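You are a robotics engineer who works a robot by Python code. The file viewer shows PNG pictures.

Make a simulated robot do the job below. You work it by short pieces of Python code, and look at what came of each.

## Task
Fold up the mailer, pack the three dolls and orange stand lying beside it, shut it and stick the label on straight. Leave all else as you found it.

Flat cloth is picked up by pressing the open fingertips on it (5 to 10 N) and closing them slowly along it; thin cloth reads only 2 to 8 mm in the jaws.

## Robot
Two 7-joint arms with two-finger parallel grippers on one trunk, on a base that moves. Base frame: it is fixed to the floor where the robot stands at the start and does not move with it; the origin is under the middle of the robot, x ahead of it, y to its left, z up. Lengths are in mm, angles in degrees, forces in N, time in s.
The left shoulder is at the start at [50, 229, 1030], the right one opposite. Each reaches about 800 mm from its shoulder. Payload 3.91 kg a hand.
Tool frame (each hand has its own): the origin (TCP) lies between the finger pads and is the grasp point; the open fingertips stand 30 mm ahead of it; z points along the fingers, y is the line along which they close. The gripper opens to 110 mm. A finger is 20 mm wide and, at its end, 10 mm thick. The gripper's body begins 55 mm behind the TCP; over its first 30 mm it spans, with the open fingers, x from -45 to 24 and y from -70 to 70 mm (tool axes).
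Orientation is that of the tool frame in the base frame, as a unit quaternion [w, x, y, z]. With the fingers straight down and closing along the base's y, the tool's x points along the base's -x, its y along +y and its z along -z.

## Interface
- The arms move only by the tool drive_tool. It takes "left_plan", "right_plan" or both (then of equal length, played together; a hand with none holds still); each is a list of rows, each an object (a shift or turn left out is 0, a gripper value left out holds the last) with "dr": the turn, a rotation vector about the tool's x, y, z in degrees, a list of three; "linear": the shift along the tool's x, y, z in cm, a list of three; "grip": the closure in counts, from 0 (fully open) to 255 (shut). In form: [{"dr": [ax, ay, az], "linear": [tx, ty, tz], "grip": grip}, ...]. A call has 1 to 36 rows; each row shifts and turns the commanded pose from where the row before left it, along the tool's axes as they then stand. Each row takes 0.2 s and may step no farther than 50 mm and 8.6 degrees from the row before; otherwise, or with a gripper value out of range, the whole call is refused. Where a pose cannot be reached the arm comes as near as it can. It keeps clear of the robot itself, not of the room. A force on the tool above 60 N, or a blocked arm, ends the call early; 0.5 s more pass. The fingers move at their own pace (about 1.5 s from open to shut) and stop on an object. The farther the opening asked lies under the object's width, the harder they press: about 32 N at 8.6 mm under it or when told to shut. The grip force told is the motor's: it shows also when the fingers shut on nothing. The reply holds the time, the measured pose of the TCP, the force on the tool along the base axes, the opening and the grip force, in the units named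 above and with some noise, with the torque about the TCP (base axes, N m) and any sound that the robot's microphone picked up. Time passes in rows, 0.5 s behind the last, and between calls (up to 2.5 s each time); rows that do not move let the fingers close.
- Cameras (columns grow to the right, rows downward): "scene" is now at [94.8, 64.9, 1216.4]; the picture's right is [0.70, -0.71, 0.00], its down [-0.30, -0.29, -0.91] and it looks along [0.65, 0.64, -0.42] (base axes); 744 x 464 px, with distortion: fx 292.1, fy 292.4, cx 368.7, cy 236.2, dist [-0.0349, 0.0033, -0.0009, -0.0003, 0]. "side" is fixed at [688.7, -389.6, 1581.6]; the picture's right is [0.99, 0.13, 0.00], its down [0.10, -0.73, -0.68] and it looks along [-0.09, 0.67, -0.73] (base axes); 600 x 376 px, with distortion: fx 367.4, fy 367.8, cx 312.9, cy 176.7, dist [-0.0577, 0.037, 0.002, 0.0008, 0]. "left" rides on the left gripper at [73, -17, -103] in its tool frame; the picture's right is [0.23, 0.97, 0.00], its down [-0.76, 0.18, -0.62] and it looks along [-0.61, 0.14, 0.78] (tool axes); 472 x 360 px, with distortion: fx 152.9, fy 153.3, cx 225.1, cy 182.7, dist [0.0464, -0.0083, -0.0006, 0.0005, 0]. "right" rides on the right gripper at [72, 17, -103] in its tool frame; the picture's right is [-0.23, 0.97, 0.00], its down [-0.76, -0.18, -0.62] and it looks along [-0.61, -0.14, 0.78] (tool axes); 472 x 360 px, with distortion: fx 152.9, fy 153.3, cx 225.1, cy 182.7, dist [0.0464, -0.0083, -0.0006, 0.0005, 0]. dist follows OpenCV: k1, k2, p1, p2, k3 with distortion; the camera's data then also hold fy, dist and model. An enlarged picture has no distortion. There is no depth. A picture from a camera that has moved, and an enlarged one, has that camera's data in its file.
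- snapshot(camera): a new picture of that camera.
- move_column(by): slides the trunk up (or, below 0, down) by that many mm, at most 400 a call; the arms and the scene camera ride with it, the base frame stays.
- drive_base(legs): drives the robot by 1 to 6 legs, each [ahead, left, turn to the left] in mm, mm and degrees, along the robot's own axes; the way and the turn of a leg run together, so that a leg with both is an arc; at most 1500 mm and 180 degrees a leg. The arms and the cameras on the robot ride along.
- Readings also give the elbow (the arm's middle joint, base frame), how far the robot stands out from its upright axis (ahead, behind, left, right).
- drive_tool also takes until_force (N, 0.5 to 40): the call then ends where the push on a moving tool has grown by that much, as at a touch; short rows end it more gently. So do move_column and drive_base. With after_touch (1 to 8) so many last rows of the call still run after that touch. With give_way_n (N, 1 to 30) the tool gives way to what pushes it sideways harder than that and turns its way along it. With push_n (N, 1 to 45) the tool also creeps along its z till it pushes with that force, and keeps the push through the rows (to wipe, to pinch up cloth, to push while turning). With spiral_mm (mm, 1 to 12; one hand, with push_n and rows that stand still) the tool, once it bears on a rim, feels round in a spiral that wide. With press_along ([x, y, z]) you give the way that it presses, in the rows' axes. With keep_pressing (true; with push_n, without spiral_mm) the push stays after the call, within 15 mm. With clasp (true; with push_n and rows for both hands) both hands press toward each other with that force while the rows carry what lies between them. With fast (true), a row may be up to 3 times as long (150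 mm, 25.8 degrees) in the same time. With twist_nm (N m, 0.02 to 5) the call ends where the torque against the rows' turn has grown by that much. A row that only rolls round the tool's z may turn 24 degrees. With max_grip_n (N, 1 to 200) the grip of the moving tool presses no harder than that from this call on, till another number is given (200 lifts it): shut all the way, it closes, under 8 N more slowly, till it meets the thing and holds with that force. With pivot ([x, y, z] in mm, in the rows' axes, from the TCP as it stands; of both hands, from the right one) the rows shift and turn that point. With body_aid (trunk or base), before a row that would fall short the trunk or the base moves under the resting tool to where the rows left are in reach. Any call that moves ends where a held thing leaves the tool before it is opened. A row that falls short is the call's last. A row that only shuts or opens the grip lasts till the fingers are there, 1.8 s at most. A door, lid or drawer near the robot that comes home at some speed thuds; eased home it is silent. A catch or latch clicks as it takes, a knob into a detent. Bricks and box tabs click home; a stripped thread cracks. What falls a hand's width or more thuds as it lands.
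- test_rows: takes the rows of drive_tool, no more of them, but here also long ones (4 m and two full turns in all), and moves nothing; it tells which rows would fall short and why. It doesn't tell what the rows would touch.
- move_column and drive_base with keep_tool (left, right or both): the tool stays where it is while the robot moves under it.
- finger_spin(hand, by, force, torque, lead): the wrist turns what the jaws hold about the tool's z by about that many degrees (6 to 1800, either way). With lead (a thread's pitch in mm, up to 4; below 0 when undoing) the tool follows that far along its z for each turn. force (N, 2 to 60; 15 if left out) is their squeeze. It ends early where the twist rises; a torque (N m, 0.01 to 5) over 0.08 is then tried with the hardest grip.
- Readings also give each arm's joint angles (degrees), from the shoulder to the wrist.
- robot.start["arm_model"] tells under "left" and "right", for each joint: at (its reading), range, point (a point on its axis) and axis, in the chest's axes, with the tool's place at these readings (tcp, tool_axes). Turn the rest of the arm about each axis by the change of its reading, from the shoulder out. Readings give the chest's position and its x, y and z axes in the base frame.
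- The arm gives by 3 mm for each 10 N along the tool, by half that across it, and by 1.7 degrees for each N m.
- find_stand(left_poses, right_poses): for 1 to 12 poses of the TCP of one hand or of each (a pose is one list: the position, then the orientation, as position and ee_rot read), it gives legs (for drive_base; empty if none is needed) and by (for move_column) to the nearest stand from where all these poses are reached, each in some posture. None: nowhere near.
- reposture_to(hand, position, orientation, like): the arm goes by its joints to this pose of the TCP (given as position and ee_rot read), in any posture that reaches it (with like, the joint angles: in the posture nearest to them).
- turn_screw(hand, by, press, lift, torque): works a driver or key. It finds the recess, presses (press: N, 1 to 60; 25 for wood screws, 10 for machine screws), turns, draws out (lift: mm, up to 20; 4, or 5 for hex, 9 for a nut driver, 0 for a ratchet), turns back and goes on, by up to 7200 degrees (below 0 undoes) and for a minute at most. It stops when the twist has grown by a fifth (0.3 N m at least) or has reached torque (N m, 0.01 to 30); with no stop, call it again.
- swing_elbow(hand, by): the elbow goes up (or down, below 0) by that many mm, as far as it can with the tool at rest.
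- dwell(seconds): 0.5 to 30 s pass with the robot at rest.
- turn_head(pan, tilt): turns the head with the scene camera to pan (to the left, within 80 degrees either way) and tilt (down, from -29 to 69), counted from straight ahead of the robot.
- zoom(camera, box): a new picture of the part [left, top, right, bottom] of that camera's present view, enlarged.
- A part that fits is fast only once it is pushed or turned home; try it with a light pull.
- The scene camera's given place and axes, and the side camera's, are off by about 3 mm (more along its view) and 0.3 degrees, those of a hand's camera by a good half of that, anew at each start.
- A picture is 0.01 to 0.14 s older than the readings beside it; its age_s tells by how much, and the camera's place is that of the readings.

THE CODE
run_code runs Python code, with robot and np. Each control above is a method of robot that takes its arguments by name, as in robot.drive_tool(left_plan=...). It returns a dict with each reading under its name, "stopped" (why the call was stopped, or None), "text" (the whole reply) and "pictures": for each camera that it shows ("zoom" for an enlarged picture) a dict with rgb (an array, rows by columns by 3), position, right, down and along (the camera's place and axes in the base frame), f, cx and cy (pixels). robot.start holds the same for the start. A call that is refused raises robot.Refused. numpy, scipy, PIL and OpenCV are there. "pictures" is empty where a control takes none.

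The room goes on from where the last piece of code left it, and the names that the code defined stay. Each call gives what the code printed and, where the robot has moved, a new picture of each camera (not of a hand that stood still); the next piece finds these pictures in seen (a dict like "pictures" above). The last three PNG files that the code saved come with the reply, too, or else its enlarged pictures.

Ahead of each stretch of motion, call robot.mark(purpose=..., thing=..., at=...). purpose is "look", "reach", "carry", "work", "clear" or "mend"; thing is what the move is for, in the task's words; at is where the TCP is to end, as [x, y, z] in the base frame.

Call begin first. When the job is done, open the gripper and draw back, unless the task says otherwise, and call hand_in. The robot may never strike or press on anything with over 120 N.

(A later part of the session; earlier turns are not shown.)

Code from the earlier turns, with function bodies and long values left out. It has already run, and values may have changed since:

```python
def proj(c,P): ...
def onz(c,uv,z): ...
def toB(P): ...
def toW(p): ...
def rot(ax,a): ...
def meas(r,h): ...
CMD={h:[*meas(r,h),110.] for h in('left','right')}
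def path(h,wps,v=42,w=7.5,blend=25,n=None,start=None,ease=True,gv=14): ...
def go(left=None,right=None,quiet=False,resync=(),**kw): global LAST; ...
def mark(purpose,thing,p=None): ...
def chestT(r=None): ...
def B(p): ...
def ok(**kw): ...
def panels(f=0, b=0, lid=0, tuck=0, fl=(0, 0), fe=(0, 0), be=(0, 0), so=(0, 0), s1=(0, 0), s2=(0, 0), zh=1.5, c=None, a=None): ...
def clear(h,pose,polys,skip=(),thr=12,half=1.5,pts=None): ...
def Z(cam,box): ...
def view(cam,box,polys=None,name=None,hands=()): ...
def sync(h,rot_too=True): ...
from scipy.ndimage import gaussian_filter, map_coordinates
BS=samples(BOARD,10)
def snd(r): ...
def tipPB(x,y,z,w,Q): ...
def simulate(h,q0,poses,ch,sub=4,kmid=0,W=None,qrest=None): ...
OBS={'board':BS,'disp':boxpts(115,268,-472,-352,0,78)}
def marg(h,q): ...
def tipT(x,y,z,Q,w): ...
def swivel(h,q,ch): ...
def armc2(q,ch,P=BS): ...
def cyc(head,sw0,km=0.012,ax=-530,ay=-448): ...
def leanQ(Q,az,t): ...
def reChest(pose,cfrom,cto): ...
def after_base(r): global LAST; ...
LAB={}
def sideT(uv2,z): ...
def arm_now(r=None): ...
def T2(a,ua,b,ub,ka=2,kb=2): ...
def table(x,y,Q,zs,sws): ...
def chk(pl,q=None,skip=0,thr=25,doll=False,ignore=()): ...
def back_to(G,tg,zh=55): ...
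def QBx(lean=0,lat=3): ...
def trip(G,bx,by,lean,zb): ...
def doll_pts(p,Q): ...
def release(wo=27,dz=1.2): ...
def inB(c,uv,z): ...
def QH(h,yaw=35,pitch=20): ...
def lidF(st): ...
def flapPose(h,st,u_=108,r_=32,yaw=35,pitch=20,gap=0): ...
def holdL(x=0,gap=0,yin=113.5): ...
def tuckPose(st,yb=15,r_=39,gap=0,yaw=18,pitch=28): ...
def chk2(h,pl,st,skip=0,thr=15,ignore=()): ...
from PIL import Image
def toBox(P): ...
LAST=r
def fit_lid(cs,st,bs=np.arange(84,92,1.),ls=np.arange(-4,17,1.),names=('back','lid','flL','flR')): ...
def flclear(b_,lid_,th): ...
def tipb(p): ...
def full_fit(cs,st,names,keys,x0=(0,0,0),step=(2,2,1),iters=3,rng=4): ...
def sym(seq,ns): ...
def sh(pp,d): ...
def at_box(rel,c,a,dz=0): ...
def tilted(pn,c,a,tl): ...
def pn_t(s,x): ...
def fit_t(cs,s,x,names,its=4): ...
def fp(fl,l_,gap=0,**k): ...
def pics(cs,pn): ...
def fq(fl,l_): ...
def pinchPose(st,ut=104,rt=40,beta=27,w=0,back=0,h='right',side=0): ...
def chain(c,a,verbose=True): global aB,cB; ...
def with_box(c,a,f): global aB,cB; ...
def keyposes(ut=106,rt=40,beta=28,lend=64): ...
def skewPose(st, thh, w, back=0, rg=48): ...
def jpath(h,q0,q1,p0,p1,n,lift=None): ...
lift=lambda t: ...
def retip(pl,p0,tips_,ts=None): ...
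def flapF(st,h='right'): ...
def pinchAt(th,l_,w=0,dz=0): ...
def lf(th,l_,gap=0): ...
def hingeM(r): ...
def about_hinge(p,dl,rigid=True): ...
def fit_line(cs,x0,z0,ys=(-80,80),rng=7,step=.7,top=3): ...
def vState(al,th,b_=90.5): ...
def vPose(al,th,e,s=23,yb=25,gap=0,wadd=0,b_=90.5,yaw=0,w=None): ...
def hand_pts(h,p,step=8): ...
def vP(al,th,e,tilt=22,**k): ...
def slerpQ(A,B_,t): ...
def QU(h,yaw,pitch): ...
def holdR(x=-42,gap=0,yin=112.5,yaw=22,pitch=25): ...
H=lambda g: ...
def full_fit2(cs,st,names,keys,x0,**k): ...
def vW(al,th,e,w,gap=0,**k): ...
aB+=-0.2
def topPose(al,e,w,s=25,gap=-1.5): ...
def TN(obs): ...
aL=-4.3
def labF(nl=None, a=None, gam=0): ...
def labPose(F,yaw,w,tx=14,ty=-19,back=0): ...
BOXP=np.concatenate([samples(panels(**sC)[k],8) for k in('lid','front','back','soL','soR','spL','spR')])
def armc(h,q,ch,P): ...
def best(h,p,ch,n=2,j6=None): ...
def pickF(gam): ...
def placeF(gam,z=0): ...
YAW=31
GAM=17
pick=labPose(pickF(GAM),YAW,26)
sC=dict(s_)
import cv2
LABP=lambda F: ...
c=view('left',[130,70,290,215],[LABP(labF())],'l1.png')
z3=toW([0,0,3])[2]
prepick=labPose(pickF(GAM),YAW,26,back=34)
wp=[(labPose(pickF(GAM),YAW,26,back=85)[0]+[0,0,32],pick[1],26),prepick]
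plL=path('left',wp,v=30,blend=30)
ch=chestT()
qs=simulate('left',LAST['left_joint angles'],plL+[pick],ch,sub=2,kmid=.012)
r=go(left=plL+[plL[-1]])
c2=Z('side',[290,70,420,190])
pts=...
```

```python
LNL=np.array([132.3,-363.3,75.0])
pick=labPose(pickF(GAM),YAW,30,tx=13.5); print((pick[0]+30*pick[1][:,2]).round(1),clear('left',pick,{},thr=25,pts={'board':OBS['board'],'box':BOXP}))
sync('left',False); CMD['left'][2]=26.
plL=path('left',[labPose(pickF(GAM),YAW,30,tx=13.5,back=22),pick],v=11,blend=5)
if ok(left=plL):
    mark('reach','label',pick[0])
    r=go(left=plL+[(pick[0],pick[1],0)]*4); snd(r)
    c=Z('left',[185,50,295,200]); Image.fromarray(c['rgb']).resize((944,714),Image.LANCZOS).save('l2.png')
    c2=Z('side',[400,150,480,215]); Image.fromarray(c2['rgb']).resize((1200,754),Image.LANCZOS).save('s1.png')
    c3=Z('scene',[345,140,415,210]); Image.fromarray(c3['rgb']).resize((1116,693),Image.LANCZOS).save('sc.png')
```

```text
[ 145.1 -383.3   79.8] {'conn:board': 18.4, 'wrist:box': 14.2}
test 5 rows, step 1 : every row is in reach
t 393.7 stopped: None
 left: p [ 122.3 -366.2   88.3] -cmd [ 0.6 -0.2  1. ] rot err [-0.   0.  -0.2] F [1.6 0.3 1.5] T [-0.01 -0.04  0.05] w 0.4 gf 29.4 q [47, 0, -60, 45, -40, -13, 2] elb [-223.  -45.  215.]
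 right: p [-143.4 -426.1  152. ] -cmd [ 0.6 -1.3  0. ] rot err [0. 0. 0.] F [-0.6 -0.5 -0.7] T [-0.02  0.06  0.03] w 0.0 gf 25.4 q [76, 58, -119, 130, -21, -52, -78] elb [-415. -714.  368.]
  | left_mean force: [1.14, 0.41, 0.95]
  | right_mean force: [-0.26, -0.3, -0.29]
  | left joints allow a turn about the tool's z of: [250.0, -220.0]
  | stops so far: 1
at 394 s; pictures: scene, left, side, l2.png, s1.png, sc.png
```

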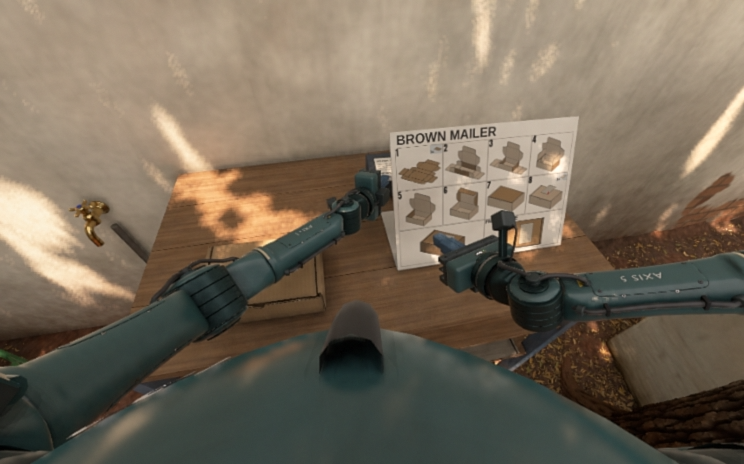

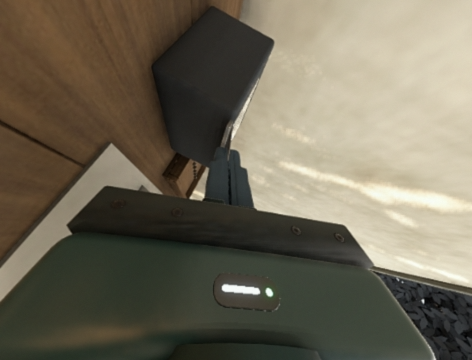

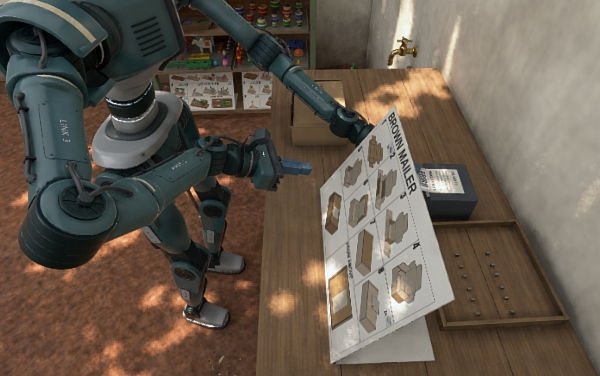

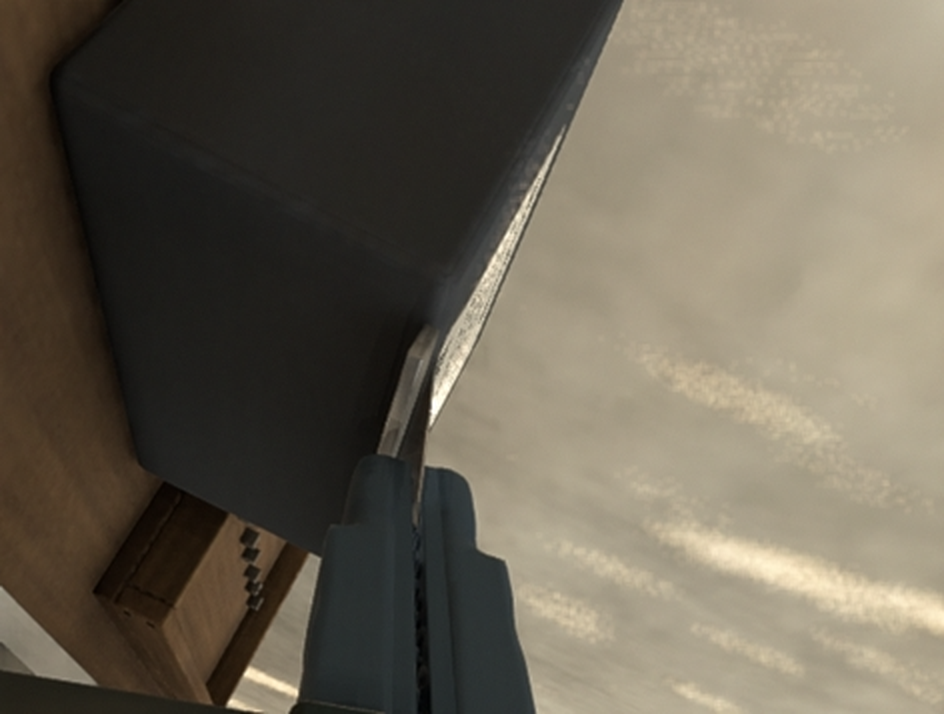

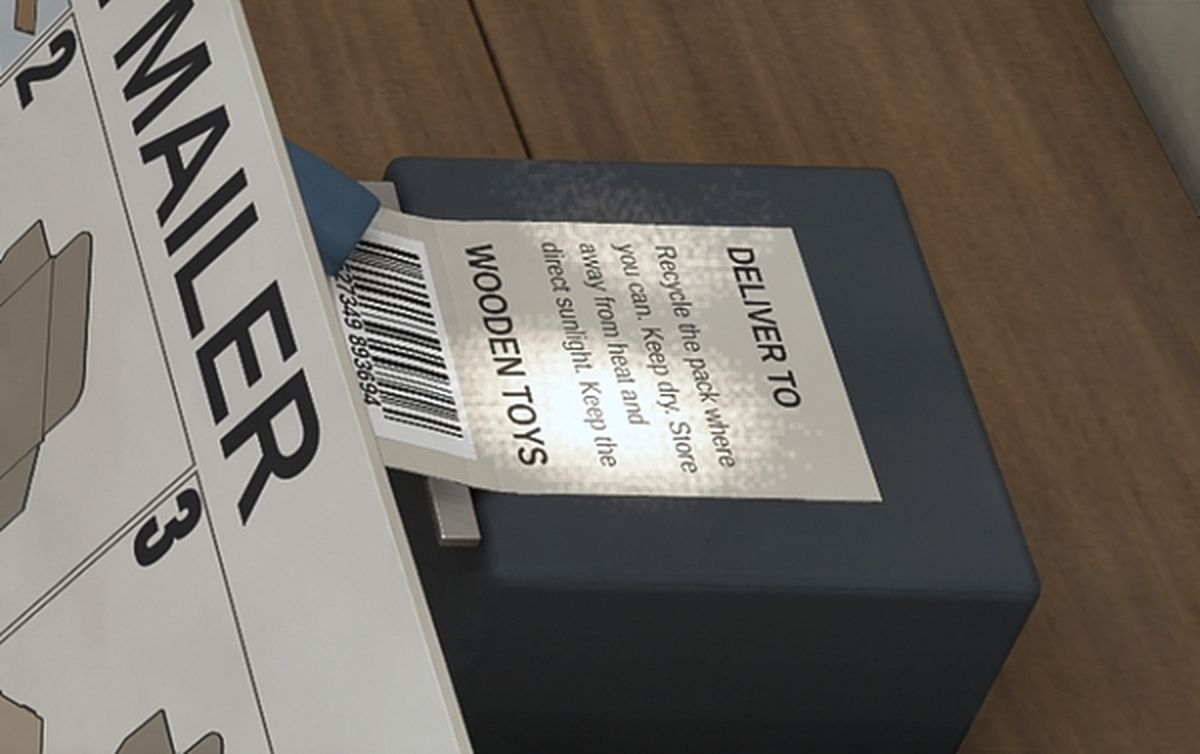

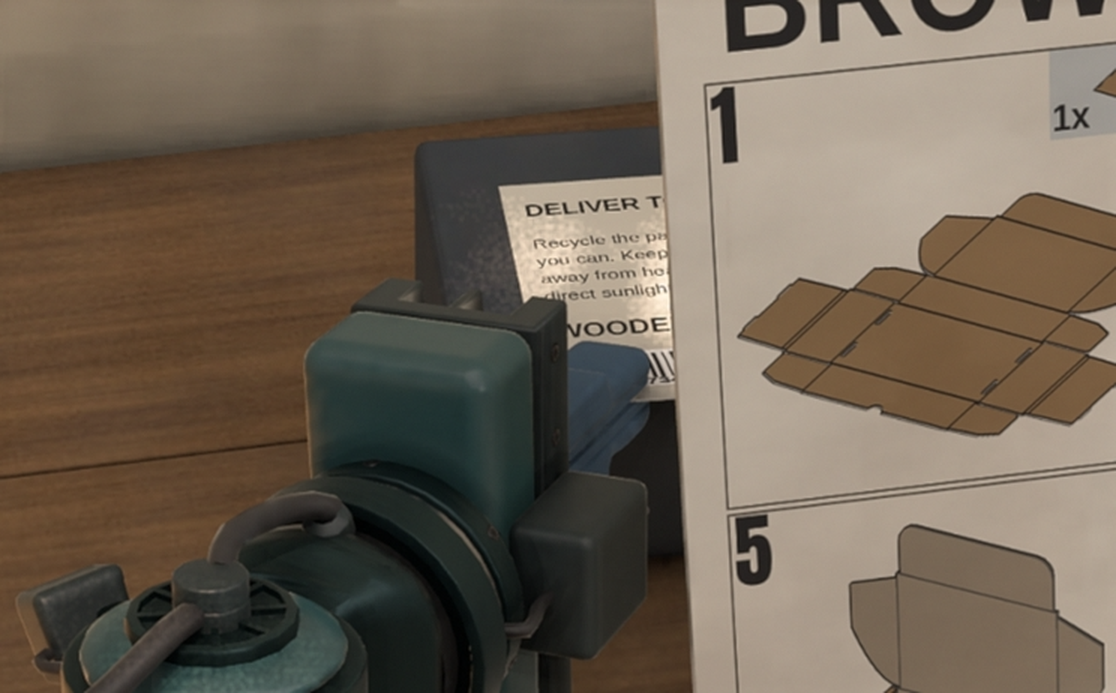

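```python
def peelPose(dx,dz,gam):
    M=rot('z',aL)@rot('y',gam); F0=pickF(GAM); piv=F0[0]+F0[1]@[14,0,0]+rot('z',aL)@[dx,0,dz]
    return labPose((piv-M@[14,0,0],M),YAW,0,tx=13.5)
PP=[(1.5,5,18),(4,11,19),(7,19,19),(10.5,28,18),(14,37,17),(17.5,46,16),(21,55,15),(24,63,14),(26,70,14)]
plL=[peelPose(*a_) for a_ in PP]
for p in plL: print((p[0]+30*p[1][:,2]).round(),clear('left',p,{},thr=25,pts={'board':OBS['board'],'box':BOXP}))
if ok(left=plL):
    mark('work','label',plL[-1][0])
    r=go(left=plL+[plL[-1]]*2,until_force=5); snd(r)
    c=Z('left',[150,30,310,200]); Image.fromarray(c['rgb']).resize((944,714),Image.LANCZOS).save('l2.png')
    c2=Z('side',[385,120,485,215]); Image.fromarray(c2['rgb']).resize((1200,754),Image.LANCZOS).save('s1.png')
```

```text
[ 147. -383.   85.] {'conn:board': 17.6, 'neck:board': 24.6, 'wrist:box': 21.8}
[ 149. -384.   91.] {'conn:board': 17.0, 'neck:board': 23.9}
[ 152. -384.   99.] {'conn:board': 15.9, 'neck:board': 23.1}
[ 156. -384.  108.] {'conn:board': 14.7, 'neck:board': 22.3}
[ 159. -384.  117.] {'conn:board': 13.6, 'neck:board': 21.7}
[ 163. -385.  126.] {'conn:board': 12.4, 'neck:board': 21.1}
[ 166. -385.  135.] {'conn:board': 11.3, 'neck:board': 20.7}
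[ 169. -385.  143.] {'conn:board': 10.3, 'neck:board': 20.4}
[ 171. -385.  150.] {'conn:board': 9.1, 'neck:board': 20.2}
test 9 rows, step 1 : every row is in reach
t 397.3 stopped: None
 left: p [ 149.3 -368.4  156.8] -cmd [ 2.1 -0.4  0.8] rot err [-0.1  0.   0.1] F [ 0.3 -0.2  0.2] T [-0.01  0.    0.03] w 0.4 gf 30.2 q [56, 4, -69, 49, -26, -17, -1] elb [-188.  -34.  253.]
 right: p [-143.4 -426.1  152. ] -cmd [ 0.6 -1.3  0. ] rot err [0. 0. 0.] F [-0.2 -0.6 -0.2] T [0.05 0.01 0.  ] w 0.0 gf 25.0 q [75, 58, -119, 130, -21, -52, -78] elb [-414. -717.  367.]
  | left_mean force: [0.14, -0.19, -0.23]
  | right_mean force: [-0.21, -0.03, 0.05]
  | left joints allow a turn about the tool's z of: [240.0, -190.0]
  | stops so far: 1
at 397 s; pictures: scene, left, side, l2.png, s1.png
```

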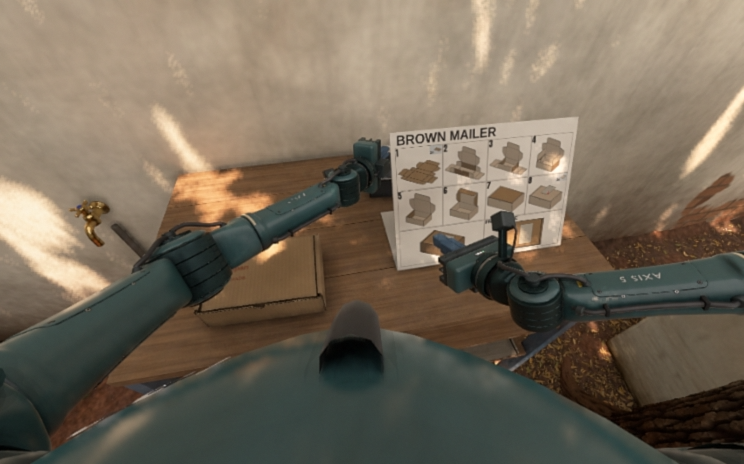

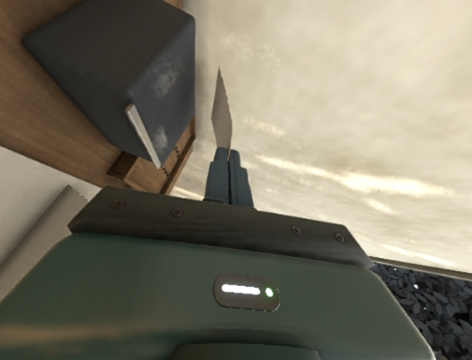

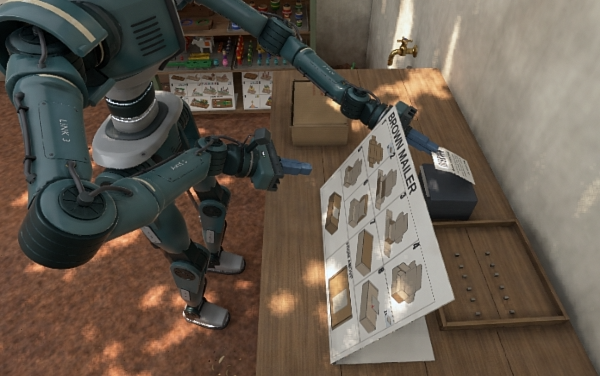

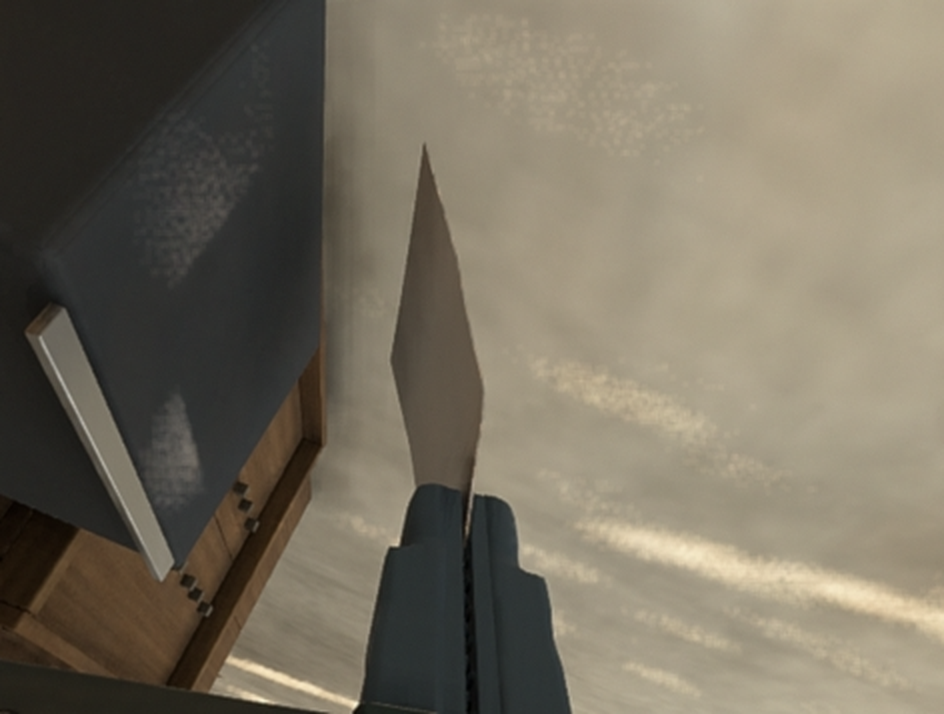

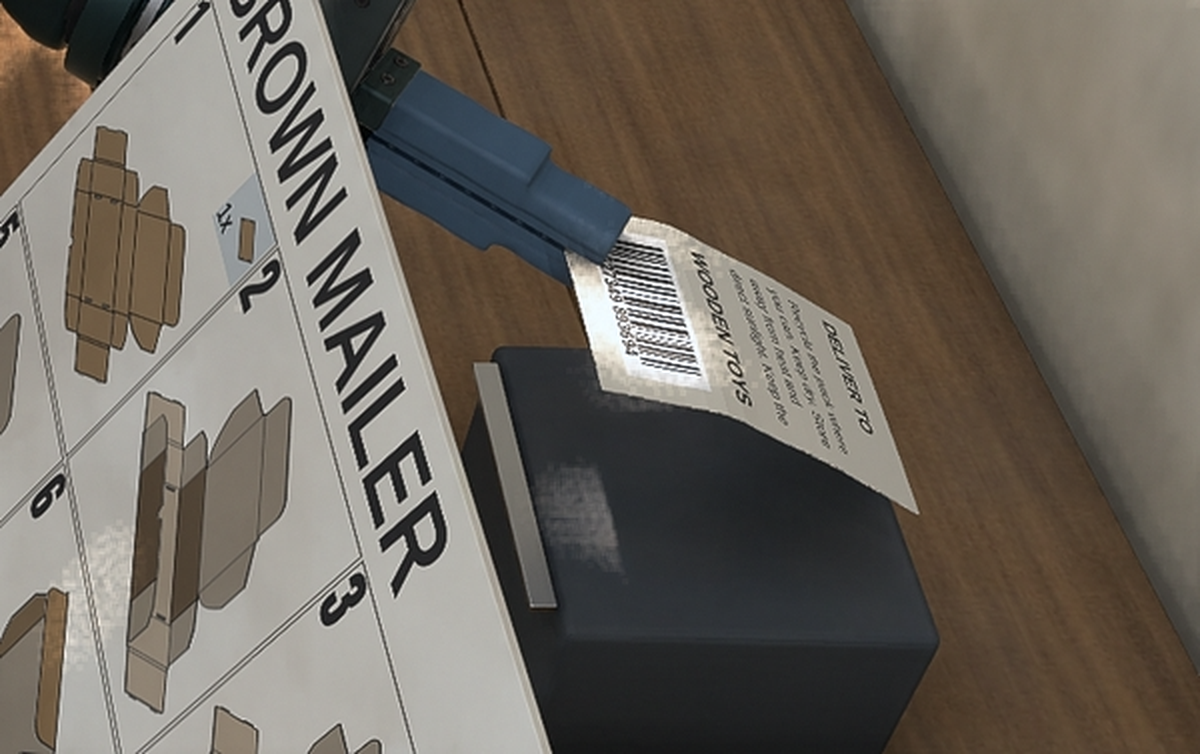

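```python
LAB['l3']=c; LAB['s3']=c2
p,Q=meas(LAST,'left'); Fh=peelPose(26,70,14)
fl_,e1=TN([('s3',(851,326)),('l3',(424,144))]); fr_,e2=TN([('s3',(918,514)),('l3',(392,360))]); print(fl_,e1,fr_,e2,np.linalg.norm(fl_-fr_))
# label frame as the hand holds it
g=labPose((np.zeros(3),np.eye(3)),YAW,0,tx=13.5); Mh=Q@g[1].T; oh=p-Mh@g[0]; print('near-left by hand',oh.round(1))
for P in (fl_,fr_): print((Mh.T@(P-oh)).round(1))
print('near right on pad plane',[ (Mh.T@(toB(onz(c2,np.array([602,390])/2,toW([0,0,z])[2]))-oh)).round(1) for z in (140,145,150,155)])
print('yaw of far edge',np.degrees(np.arctan2(-(fl_-fr_)[0],(fl_-fr_)[1])))
```

```text
[ 259.5 -374.4  108.4] [0.4, 0.6] [ 254.5 -449.   107.9] [1.9, 1.5] 74.7690443967288
near-left by hand [ 161.4 -365.7  153.9]
[106.5  -1.4 -20.6]
[107.1 -76.2 -20.9]
near right on pad plane [array([  7.1, -62.1, -12.5]), array([  3.8, -67. ,  -8.1]), array([  0.4, -71.9,  -3.8]), array([ -2.9, -76.8,   0.5])]
yaw of far edge -3.834464790551686
at 397 s; pictures: none, as the robot has not moved
```

```python
FAR=np.array([106.8,-1.0,-21.3])
def lidz(x): return 75.2-(76-x)*np.tan(np.radians(2.4))
def hangPose(gam,z,dx=0,dy=0,da=0,w=0):
    M=rot('z',aB+da)@rot('y',gam); return labPose((B([57.5+dx,18.2+dy,lidz(57.5)+z])-M@FAR,M),YAW,w,tx=13.5)
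hov=hangPose(7,13); print(tipb(hov))
def tp(t,Q,w=0): return (np.array(t,float)-30*Q[:,2],Q,w)
Qc=CMD['left'][1]
wp=[tp((140,-325,156),Qc),tp((50,-225,166),slerpQ(Qc,hov[1],.4)),tp((-75,-112,162),slerpQ(Qc,hov[1],.8)),(hov[0]+[0,0,22],hov[1],0),hov]
plL=path('left',wp,v=30,blend=30)
QP=QU('right',22,55)
def pressPose(x,y,gap=0): return (B([x,y,lidz(x)+gap])+QP[:,0]*8.5-30*QP[:,2],QP,1)
hovR=pressPose(46,-20,42)
plR=path('right',[tp((-95,-290,175),slerpQ(CMD['right'][1],QP,.5),1),(hovR[0]+[-8,-35,22],QP,1),hovR],v=32,blend=30)
nW=len(plL)+3-len(plR); plR=[tuple(CMD['right'])]*nW+plR; plL=plL+[plL[-1]]*3
ch=chestT(); qL=simulate('left',LAST['left_joint angles'],plL,ch,sub=2,kmid=.012); qR=simulate('right',LAST['right_joint angles'],plR,ch,sub=2,kmid=.012)
def label_pts(p):
    Mh=p[1]@g[1].T; oh=p[0]-Mh@g[0]
    return np.array([oh+Mh@[s,-y_,-21.3*(s/107)**1.6] for s in np.linspace(0,107,12) for y_ in np.linspace(0,76,8)])
from scipy.spatial import cKDTree
tb=cKDTree(BOXP); tbo=cKDTree(np.concatenate([OBS['board'],OBS['disp']]))
for a_,b_,q1,q2 in zip(plL,plR,qL,qR):
    Lp=label_pts(a_); HL=np.concatenate([hand_pts('left',a_),Lp])
    print((a_[0]+30*a_[1][:,2]).round(),round(marg('left',q1)),round(marg('right',q2)),'label-box',round(tb.query(Lp)[0].min()),'label-obs',round(tbo.query(Lp)[0].min()),clear('left',a_,{},thr=22,pts={'board':OBS['board'],'box':BOXP}),'R',min(clear('right',b_,{},thr=200,pts={'L':HL,'board':OBS['board']}).values(),default=200),'Rarm-board',round(armc('right',q2,ch,BS)))
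good=ok(left=plL,right=plR)
```

```text
[-32.5   0.2 119.9]
[ 164. -372.  151.] 31 14 label-box 237 label-obs 30 {'conn:board': 15.8} R 87.1 Rarm-board 258
[ 151. -346.  154.] 37 14 label-box 212 label-obs 33 {} R 87.1 Rarm-board 258
[ 135. -321.  156.] 43 14 label-box 187 label-obs 35 {} R 87.1 Rarm-board 258
[ 116. -298.  159.] 48 14 label-box 163 label-obs 39 {} R 87.1 Rarm-board 258
[  96. -276.  161.] 53 14 label-box 141 label-obs 44 {} R 87.1 Rarm-board 258
[  76. -254.  163.] 47 14 label-box 122 label-obs 58 {} R 87.1 Rarm-board 258
[  56. -232.  165.] 41 13 label-box 108 label-obs 72 {} R 86.9 Rarm-board 258
[  35. -211.  165.] 36 13 label-box 98 label-obs 87 {} R 87.1 Rarm-board 258
[  13. -191.  165.] 31 13 label-box 92 label-obs 106 {} R 86.7 Rarm-board 257
[  -9. -171.  164.] 26 15 label-box 84 label-obs 125 {} R 89.2 Rarm-board 256
[ -31. -152.  163.] 22 18 label-box 75 label-obs 144 {} R 85.1 Rarm-board 252
[ -53. -132.  163.] 18 23 label-box 65 label-obs 163 {} R 66.0 Rarm-board 244
[ -75. -111.  159.] 16 28 label-box 54 label-obs 183 {} R 57.7 Rarm-board 236
[-94. -90. 151.] 15 35 label-box 44 label-obs 204 {'body:box': 16.7} R 53.8 Rarm-board 230
[-109.  -72.  135.] 17 32 label-box 29 label-obs 223 {'body:box': 17.4} R 51.5 Rarm-board 228
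[-109.  -71.  120.] 20 26 label-box 14 label-obs 223 {'body:box': 16.1} R 41.4 Rarm-board 222
[-109.  -71.  120.] 20 20 label-box 14 label-obs 223 {'body:box': 16.1} R 33.3 Rarm-board 216
[-109.  -71.  120.] 20 15 label-box 14 label-obs 223 {'body:box': 16.1} R 23.6 Rarm-board 210
[-109.  -71.  120.] 20 12 label-box 14 label-obs 223 {'body:box': 16.1} R 17.9 Rarm-board 208
test 19 rows, step 1 : every row is in reach
at 397 s; pictures: scene, side
```

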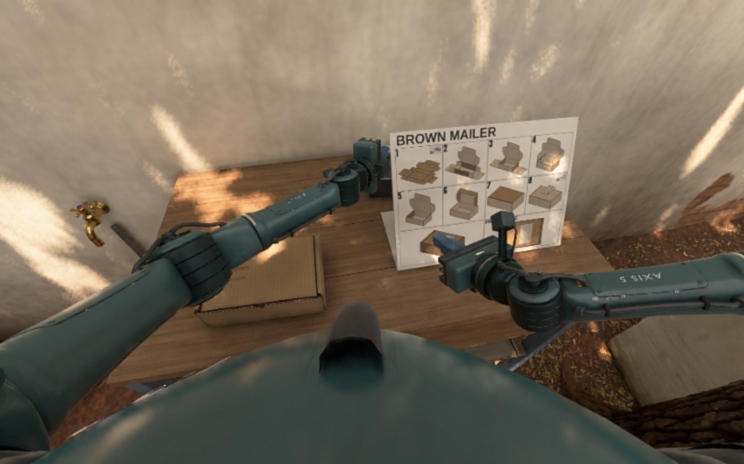

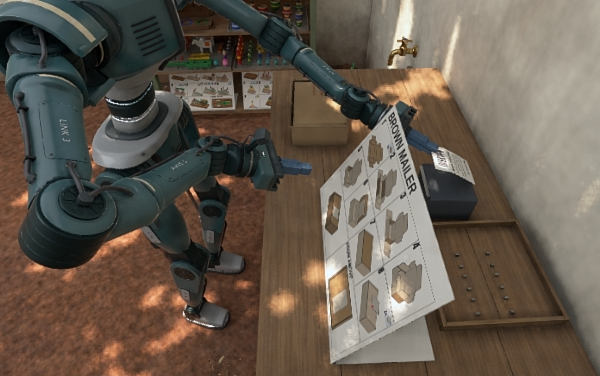

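```python
def flatPose(gam,ztip,slack=0,w=0):   # left hand low, label nearly taut
    M=rot('z',aB)@rot('y',gam); h_=ztip-lidz(57.5-15); L=112.5-13.5-15; xt=57.5-15-np.sqrt(L*L-h_*h_)+slack
    return labPose((B([xt,18.2+1,ztip])-M@[13.5,0,0],M),YAW,w,tx=13.5)
tch=hangPose(7,-1); low=flatPose(10,88); print(tipb(tch),tipb(low),clear('left',low,{},thr=25,pts={'box':BOXP}))
HL=np.concatenate([hand_pts('left',tch),hand_pts('left',low)])
for yaw in (22,35,48,60):
    for pit in (55,65,75):
        QP=QU('right',yaw,pit); P1=pressPose(47,-20)
        pl_=path('right',[tp((-95,-290,175),slerpQ(CMD['right'][1],QP,.5),1),pressPose(47,-20,45),P1,pressPose(-52,8),pressPose(-52,-49),pressPose(50,-49)],v=32,blend=5)
        q=simulate('right',LAST['right_joint angles'],pl_,ch,sub=2,kmid=.012)
        print(yaw,pit,'hand gap',min(clear('right',P1,{},thr=99,pts={'L':HL}).values(),default=99),'margin',round(min(marg('right',k) for k in q[3:])),q[-1].round())
```

```text
[-32.5   0.2 105.9] [-40.3   0.2  88. ] {'f+:box': 15.2, 'f-:box': 5.6, 'F+:box': 19.7, 'F-:box': 4.9, 'body:box': 21.1, 'cam:box': 24.7}
22 55 hand gap 15.3 margin 9 [  77.   -7. -106.   76.   46.  -57. -110.]
22 65 hand gap 28.6 margin 7 [  78.  -10. -103.   67.   61.  -61. -123.]
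22 75 hand gap 40.5 margin 1 [  77.  -16.  -99.   54.   72.  -67. -136.]
35 55 hand gap 16.2 margin 12 [  83.   -5. -112.   77.   55.  -44. -121.]
35 65 hand gap 26.9 margin 8 [  81.   -9. -107.   68.   70.  -53. -138.]
35 75 hand gap 35.9 margin 2 [  79.  -15. -102.   54.   79.  -63. -151.]
48 55 hand gap 21.5 margin 12 [  91.   -7. -123.   76.   73.  -28. -137.]
48 65 hand gap 26.6 margin 9 [  84.   -8. -111.   67.   82.  -46. -156.]
48 75 hand gap 34.8 margin 3 [  80.  -15. -104.   53.   86.  -60. -166.]
60 55 hand gap 31.5 margin -20 [ 111.  -33. -166.   72.   73.   17. -102.]
60 65 hand gap 32.6 margin -4 [  85.   -8. -113.   64.   94.  -43. -176.]
60 75 hand gap 35.4 margin -11 [  81.  -15. -106.   52.   92.  -59. -182.]
at 397 s; pictures: none, as the robot has not moved
```

```python
QP=QU('right',26,60)
hovR=pressPose(47,-20,44)
plL=path('left',wp,v=30,blend=30)
plR=path('right',[tp((-95,-290,178),slerpQ(CMD['right'][1],QP,.5),1),(hovR[0]+[-5,-38,22],QP,1),hovR],v=32,blend=30)
nW=len(plL)+3-len(plR); plR=[tuple(CMD['right'])]*nW+plR; plL=plL+[plL[-1]]*3
print([round(min(clear('right',b_,{},thr=200,pts={'L':np.concatenate([hand_pts('left',a_),label_pts(a_)])}).values(),default=200)) for a_,b_ in zip(plL,plR)])
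if ok(left=plL,right=plR):
    mark('carry','label',hov[0])
    r=go(left=plL+[plL[-1]],right=plR+[plR[-1]]); snd(r)
    pn=panels(**sC); Lp=label_pts(meas(r,'left')).reshape(12,8,3); LO=np.r_[Lp[:,0],Lp[::-1,-1],Lp[:1,0]]
    LAB['s4']=view('side',[280,70,360,150],[pn['lid'],LO],'s1.png')
    LAB['l4']=view('left',[130,30,310,200],[pn['lid'],LO],'l1.png')
    LAB['r4']=view('right',[110,70,350,240],[pn['lid'],LO],'r1.png')
```

```text
[130, 130, 130, 130, 130, 130, 134, 143, 132, 108, 85, 66, 58, 55, 54, 45, 36, 26, 20]
test 19 rows, step 1 : every row is in reach
t 401.8 stopped: None
 left: p [-133.7  -56.6  124.5] -cmd [ 0.8 -1.6  1.4] rot err [-0.1  0.3  0.1] F [ 0.1 -0.  -0.2] T [-0.02 -0.02 -0.02] w 0.4 gf 29.9 q [4, 69, -63, 124, -78, -44, 38] elb [-380.  290.  298.]
 right: p [-36.6 -99.5 147.8] -cmd [ 1.  -2.4 -0.4] rot err [0.1 0.  0.1] F [-0.4 -0.1  0.2] T [-0.03  0.01  0.  ] w 0.0 gf 24.7 q [86, -12, -107, 71, 65, -56, -119] elb [-228. -407.  398.]
  | left joints allow a turn about the tool's z of: [210.0, -130.0]
  | right joints allow a turn about the tool's z of: [290.0, -60.0]
  | stops so far: 1
at 402 s; pictures: scene, right, left, side, s1.png, l1.png, r1.png
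```

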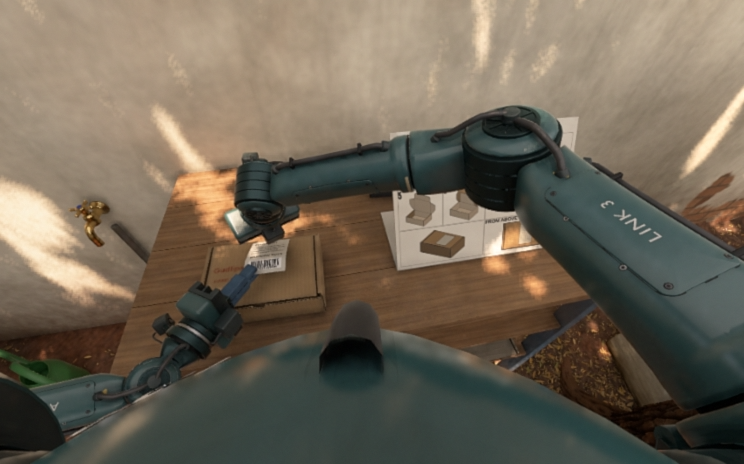

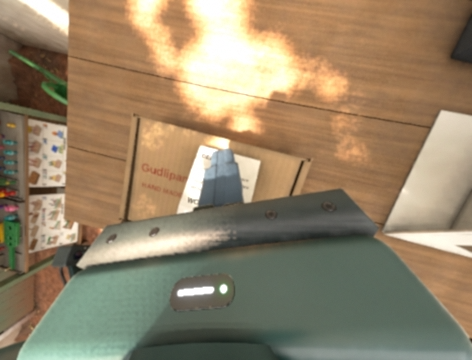

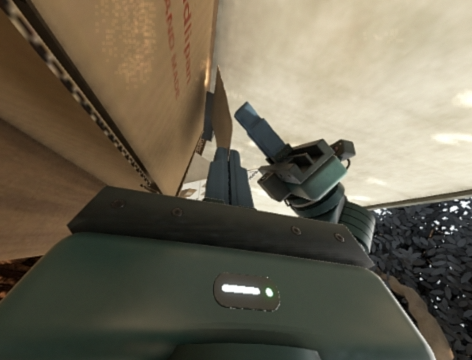

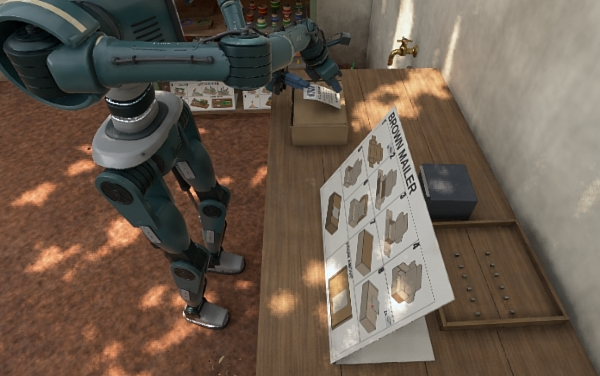

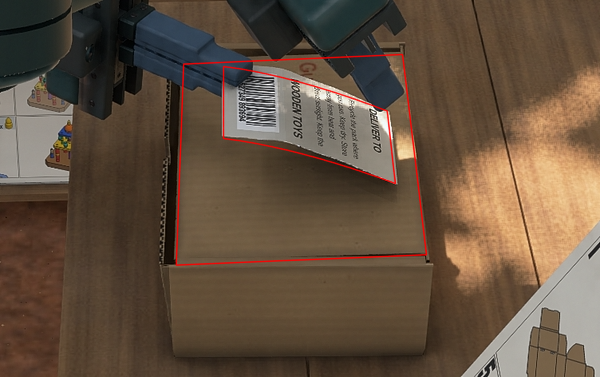

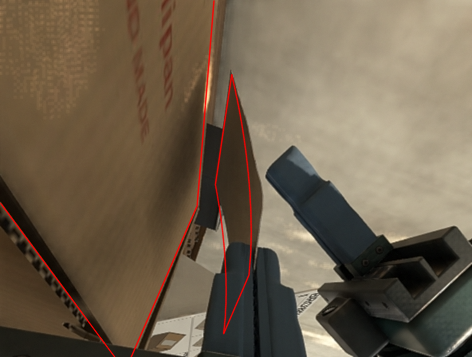

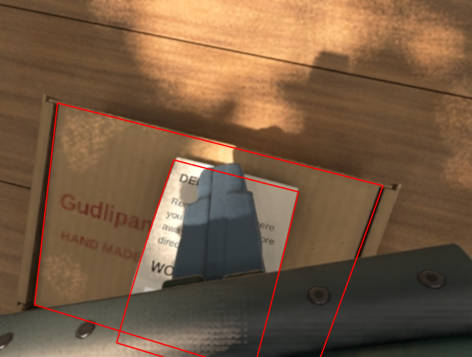

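```python
cR=Z('right',[125,100,325,200]); im=Image.fromarray(cR['rgb']); im.resize((im.width*3,im.height*3),Image.LANCZOS).save('r1.png')
def edge_fit(c,A,Bp,half=5,n=40,pol=None,trim=(.08,.92),mask=None):
    # refine a straight edge near the projection of A-B; returns two pixel points
    g_=cv2.GaussianBlur(c['rgb'].astype(np.float32).mean(2),(0,0),.8); a,b=proj(c,toW(np.array([A,Bp]))); d=(b-a)/np.linalg.norm(b-a); nn=np.array([-d[1],d[0]]); P=[];off=np.arange(-half,half+.01,.25)
    for t in np.linspace(*trim,n):
        if mask and mask(t): continue
        q=a+(b-a)*t; uv=q+off[:,None]*nn; v=map_coordinates(g_,uv.T[::-1],order=1); gr=np.gradient(v); k=np.argmax(np.abs(gr)); P.append((t,off[k],abs(gr[k])))
    P=np.array(P); w=np.ones(len(P))
    for it in range(8): co=np.polyfit(P[:,0],P[:,1],1,w=w); res=P[:,1]-np.polyval(co,P[:,0]); w=1/(1+(res/.5)**2)
    return a+np.polyval(co,0)*nn,b+np.polyval(co,1)*nn,float(np.median(np.abs(res)))
def onT(c,uv,z): return toB(onz(c,np.array(uv,float),toW([0,0,z])[2]))
def yaw_y(a,b): d=a-b; return np.degrees(np.arctan2(-d[0],d[1]))
Lp=label_pts(meas(LAST,'left')).reshape(12,8,3)
a,b,e=edge_fit(cR,B([77,105,75]),B([77,-105,75]),half=5,mask=lambda t:.42<t<.66); A1,B1=onT(cR,a,75),onT(cR,b,75); print('lid rear',toBox(A1).round(1),toBox(B1).round(1),round(yaw_y(A1,B1),2),e)
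a,b,e=edge_fit(cR,Lp[-1,0],Lp[-1,-1],half=7,trim=(.03,.97),mask=lambda t:.27<t<.66); A2,B2=onT(cR,a,Lp[-1,0,2]),onT(cR,b,Lp[-1,-1,2]); print('label far',toBox(A2).round(1),toBox(B2).round(1),round(yaw_y(A2,B2),2),e)
a,b,e=edge_fit(cR,B([70,120.6,73]),B([-60,120.6,73]),half=5); A3,B3=onT(cR,a,73),onT(cR,b,73); print('left wall',toBox(A3).round(1),toBox(B3).round(1),round(np.degrees(np.arctan2(*(A3-B3)[[1,0]])),2),e)
cS=Z('scene',[195,225,335,325]); im=Image.fromarray(cS['rgb']); im.resize((im.width*2,im.height*2),Image.LANCZOS).save('sc.png')
print(aB,np.degrees(np.arctan2(*(Lp[-1,0]-Lp[0,0])[[1,0]])))
```

```text
lid rear [ 76.4 105.1  75. ] [  76.3 -105.1   75. ] -1.82 0.14466303089431043
label far [60.9 18.1 89.1] [ 60.9 -57.7  89. ] -1.77 0.18621799763458657
left wall [ 70.2 118.4  73. ] [-59.4 117.1  73. ] -1.22 0.35516346267966425
-1.7999999999999996 -1.5247763397745044
at 402 s; pictures: r1.png, sc.png
```

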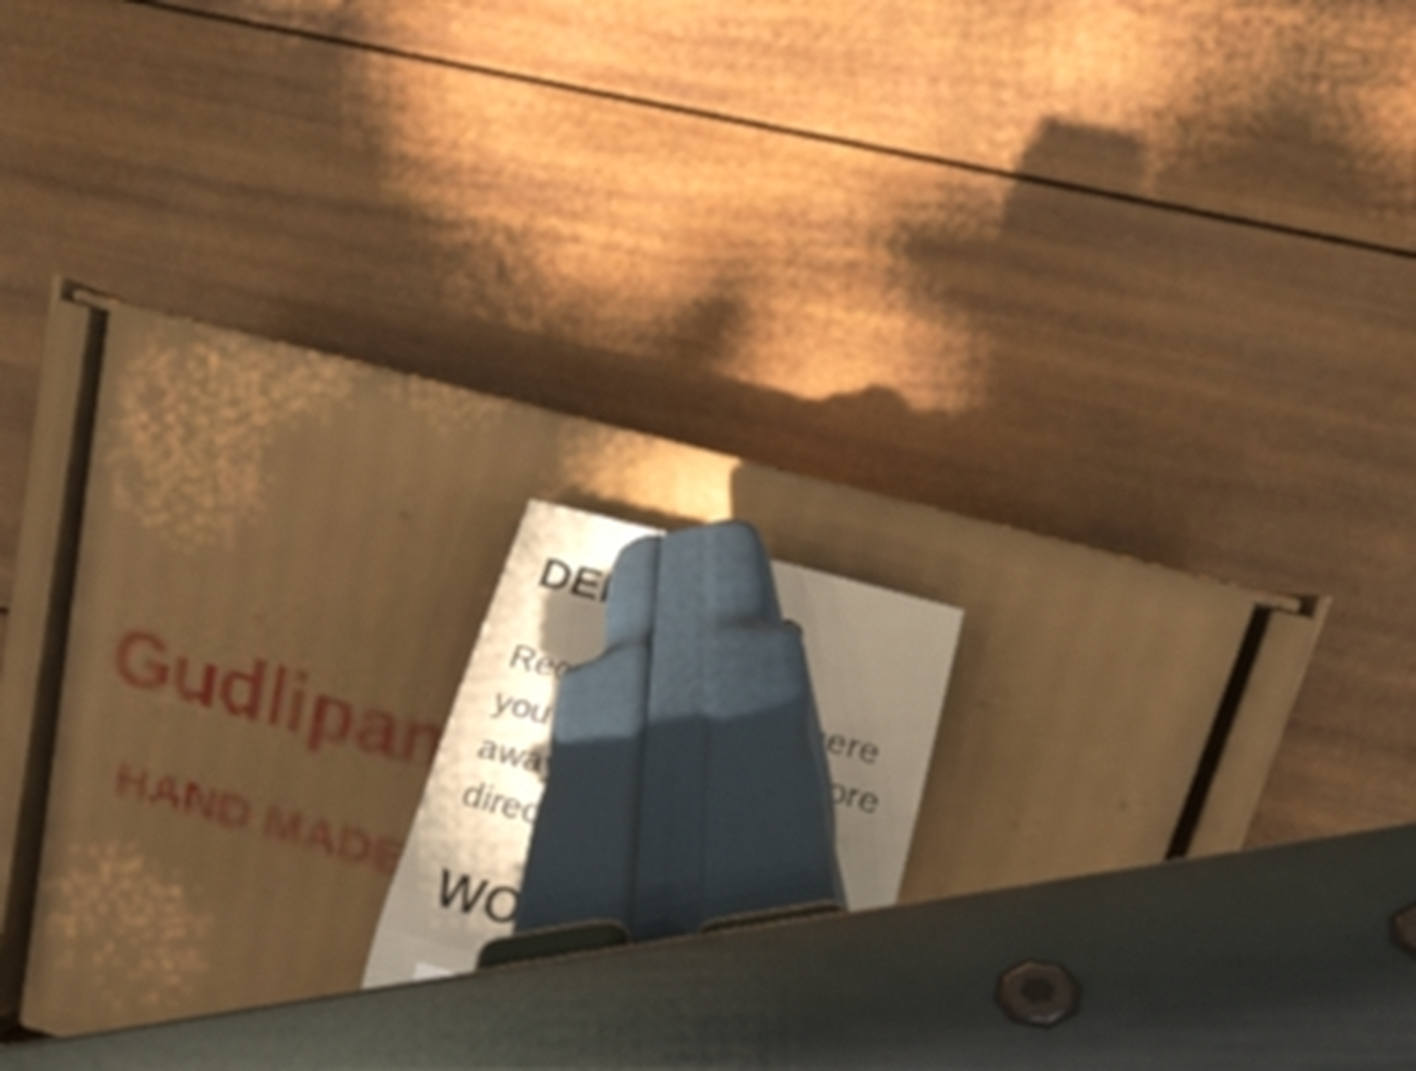

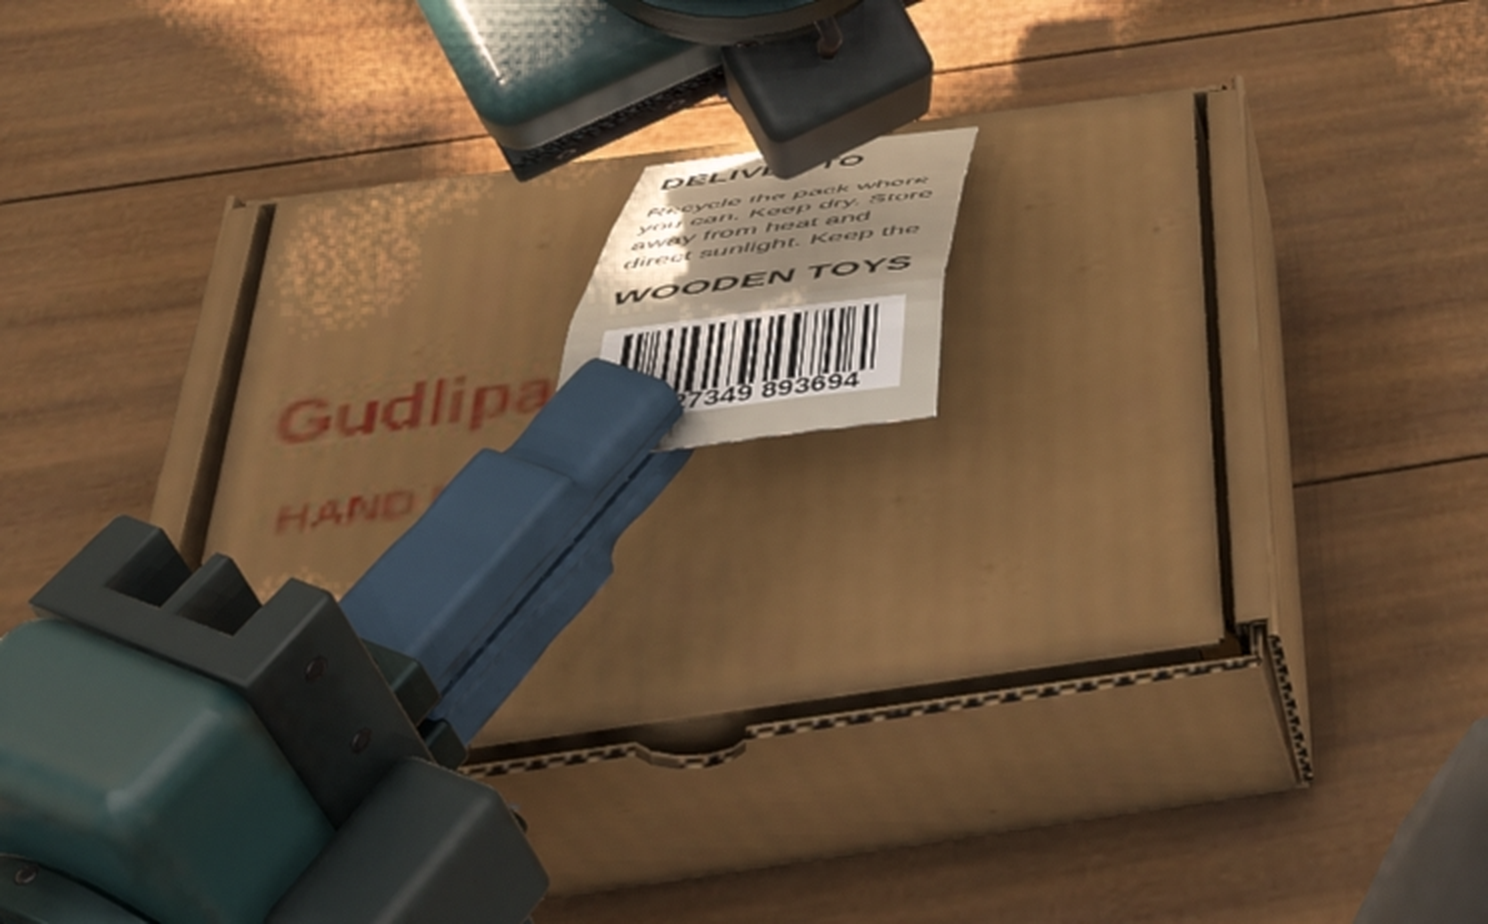

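```python
def Lpose(x,z,gam,y=-0.8,w=0,back=0):
    M=rot('z',aB)@rot('y',gam); p=labPose((np.zeros(3),M),YAW,w,tx=13.5); return tipPB(x,y,z,w,p[1]) if not back else (B([x,y,z])-(30+back)*p[1][:,2],p[1],w)
plL=[Lpose(-33.6,116.5,7),Lpose(-35.4,110.5,7),Lpose(-36,105,7),Lpose(-37.8,99.5,8),Lpose(-39.4,94,9),Lpose(-40.4,90,10),Lpose(-40.7,88.5,10)]
print(clear('left',plL[-1],{},thr=25,pts={'box':BOXP}))
plR=[pressPose(47,-20,g_) for g_ in (43,39,34,28,22,16,11,6,3,1.5)]
if ok(left=plL,right=plR):
    mark('carry','label',plL[-1][0])
    r=go(left=plL,right=plR); snd(r)
    if not r['stopped']:
        mark('work','label',pressPose(47,-20)[0])
        DN=[float(v) for v in QP.T@[0,0,-1.]]
        r=go(right=[plR[-1]]*4,push_n=8,press_along=DN,keep_pressing=True); snd(r)
    print(tipb(meas(r,'right')),tipb(pressPose(47,-20)))
    for nm,cam,box in(('s1.png','side',[280,70,360,150]),('l1.png','left',[130,30,310,200]),('r1.png','right',[110,70,350,240])):
        im=Image.fromarray(Z(cam,box)['rgb']); im.resize((im.width*2,im.height*2),Image.LANCZOS).save(nm)
```

```text
{'f+:box': 15.6, 'f-:box': 5.9, 'F+:box': 20.1, 'F-:box': 5.3, 'body:box': 21.6, 'cam:box': 24.6}
test 10 rows, step 1 : every row is in reach
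t 404.0 stopped: None
 left: p [-140.7  -56.4   94.2] -cmd [ 1.8 -0.6  1.2] rot err [0.2 0.3 0.1] F [-0.6 -0.3 -0.2] T [ 0.04 -0.05 -0.01] w 0.4 gf 29.9 q [3, 67, -64, 121, -79, -43, 39] elb [-381.  285.  284.]
 right: p [-36.  -98.8 107.1] -cmd [ 1.7 -1.7  1.4] rot err [0.1 0.  0.2] F [0.1 0.7 0.5] T [-0.04  0.02  0.02] w 0.0 gf 25.0 q [81, -14, -110, 68, 61, -53, -118] elb [-228. -400.  370.]
  | left joints allow a turn about the tool's z of: [210.0, -130.0]
  | right joints allow a turn about the tool's z of: [280.0, -60.0]
  | stops so far: 1
t 405.2 stopped: None
 left: p [-140.5  -56.5   94.2] -cmd [ 2.  -0.7  1.2] rot err [0.2 0.4 0. ] F [ 2.1  0.5 -0.2] T [0.02 0.02 0.12] w 0.4 gf 29.7 q [3, 67, -64, 121, -79, -43, 39] elb [-381.  285.  284.]
 right: p [-36.7 -98.3 103.7] -cmd [ 0.9 -1.2 -2. ] rot err [-0.1  0.2  0.2] F [-0.1 -1.1  9.4] T [-0.02 -0.02 -0.01] w 0.0 gf 25.1 q [81, -14, -110, 67, 61, -52, -118] elb [-230. -400.  369.]
  | left_mean force: [1.66, 0.37, -0.57]
  | right_mean force: [-0.9, -1.1, 5.99]
  | right joints allow a turn about the tool's z of: [270.0, -60.0]
  | stops so far: 1
[ 54.7 -17.9  77.8] [ 53.6 -16.8  78.2]
at 405 s; pictures: scene, right, left, side, s1.png, l1.png, r1.png
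```

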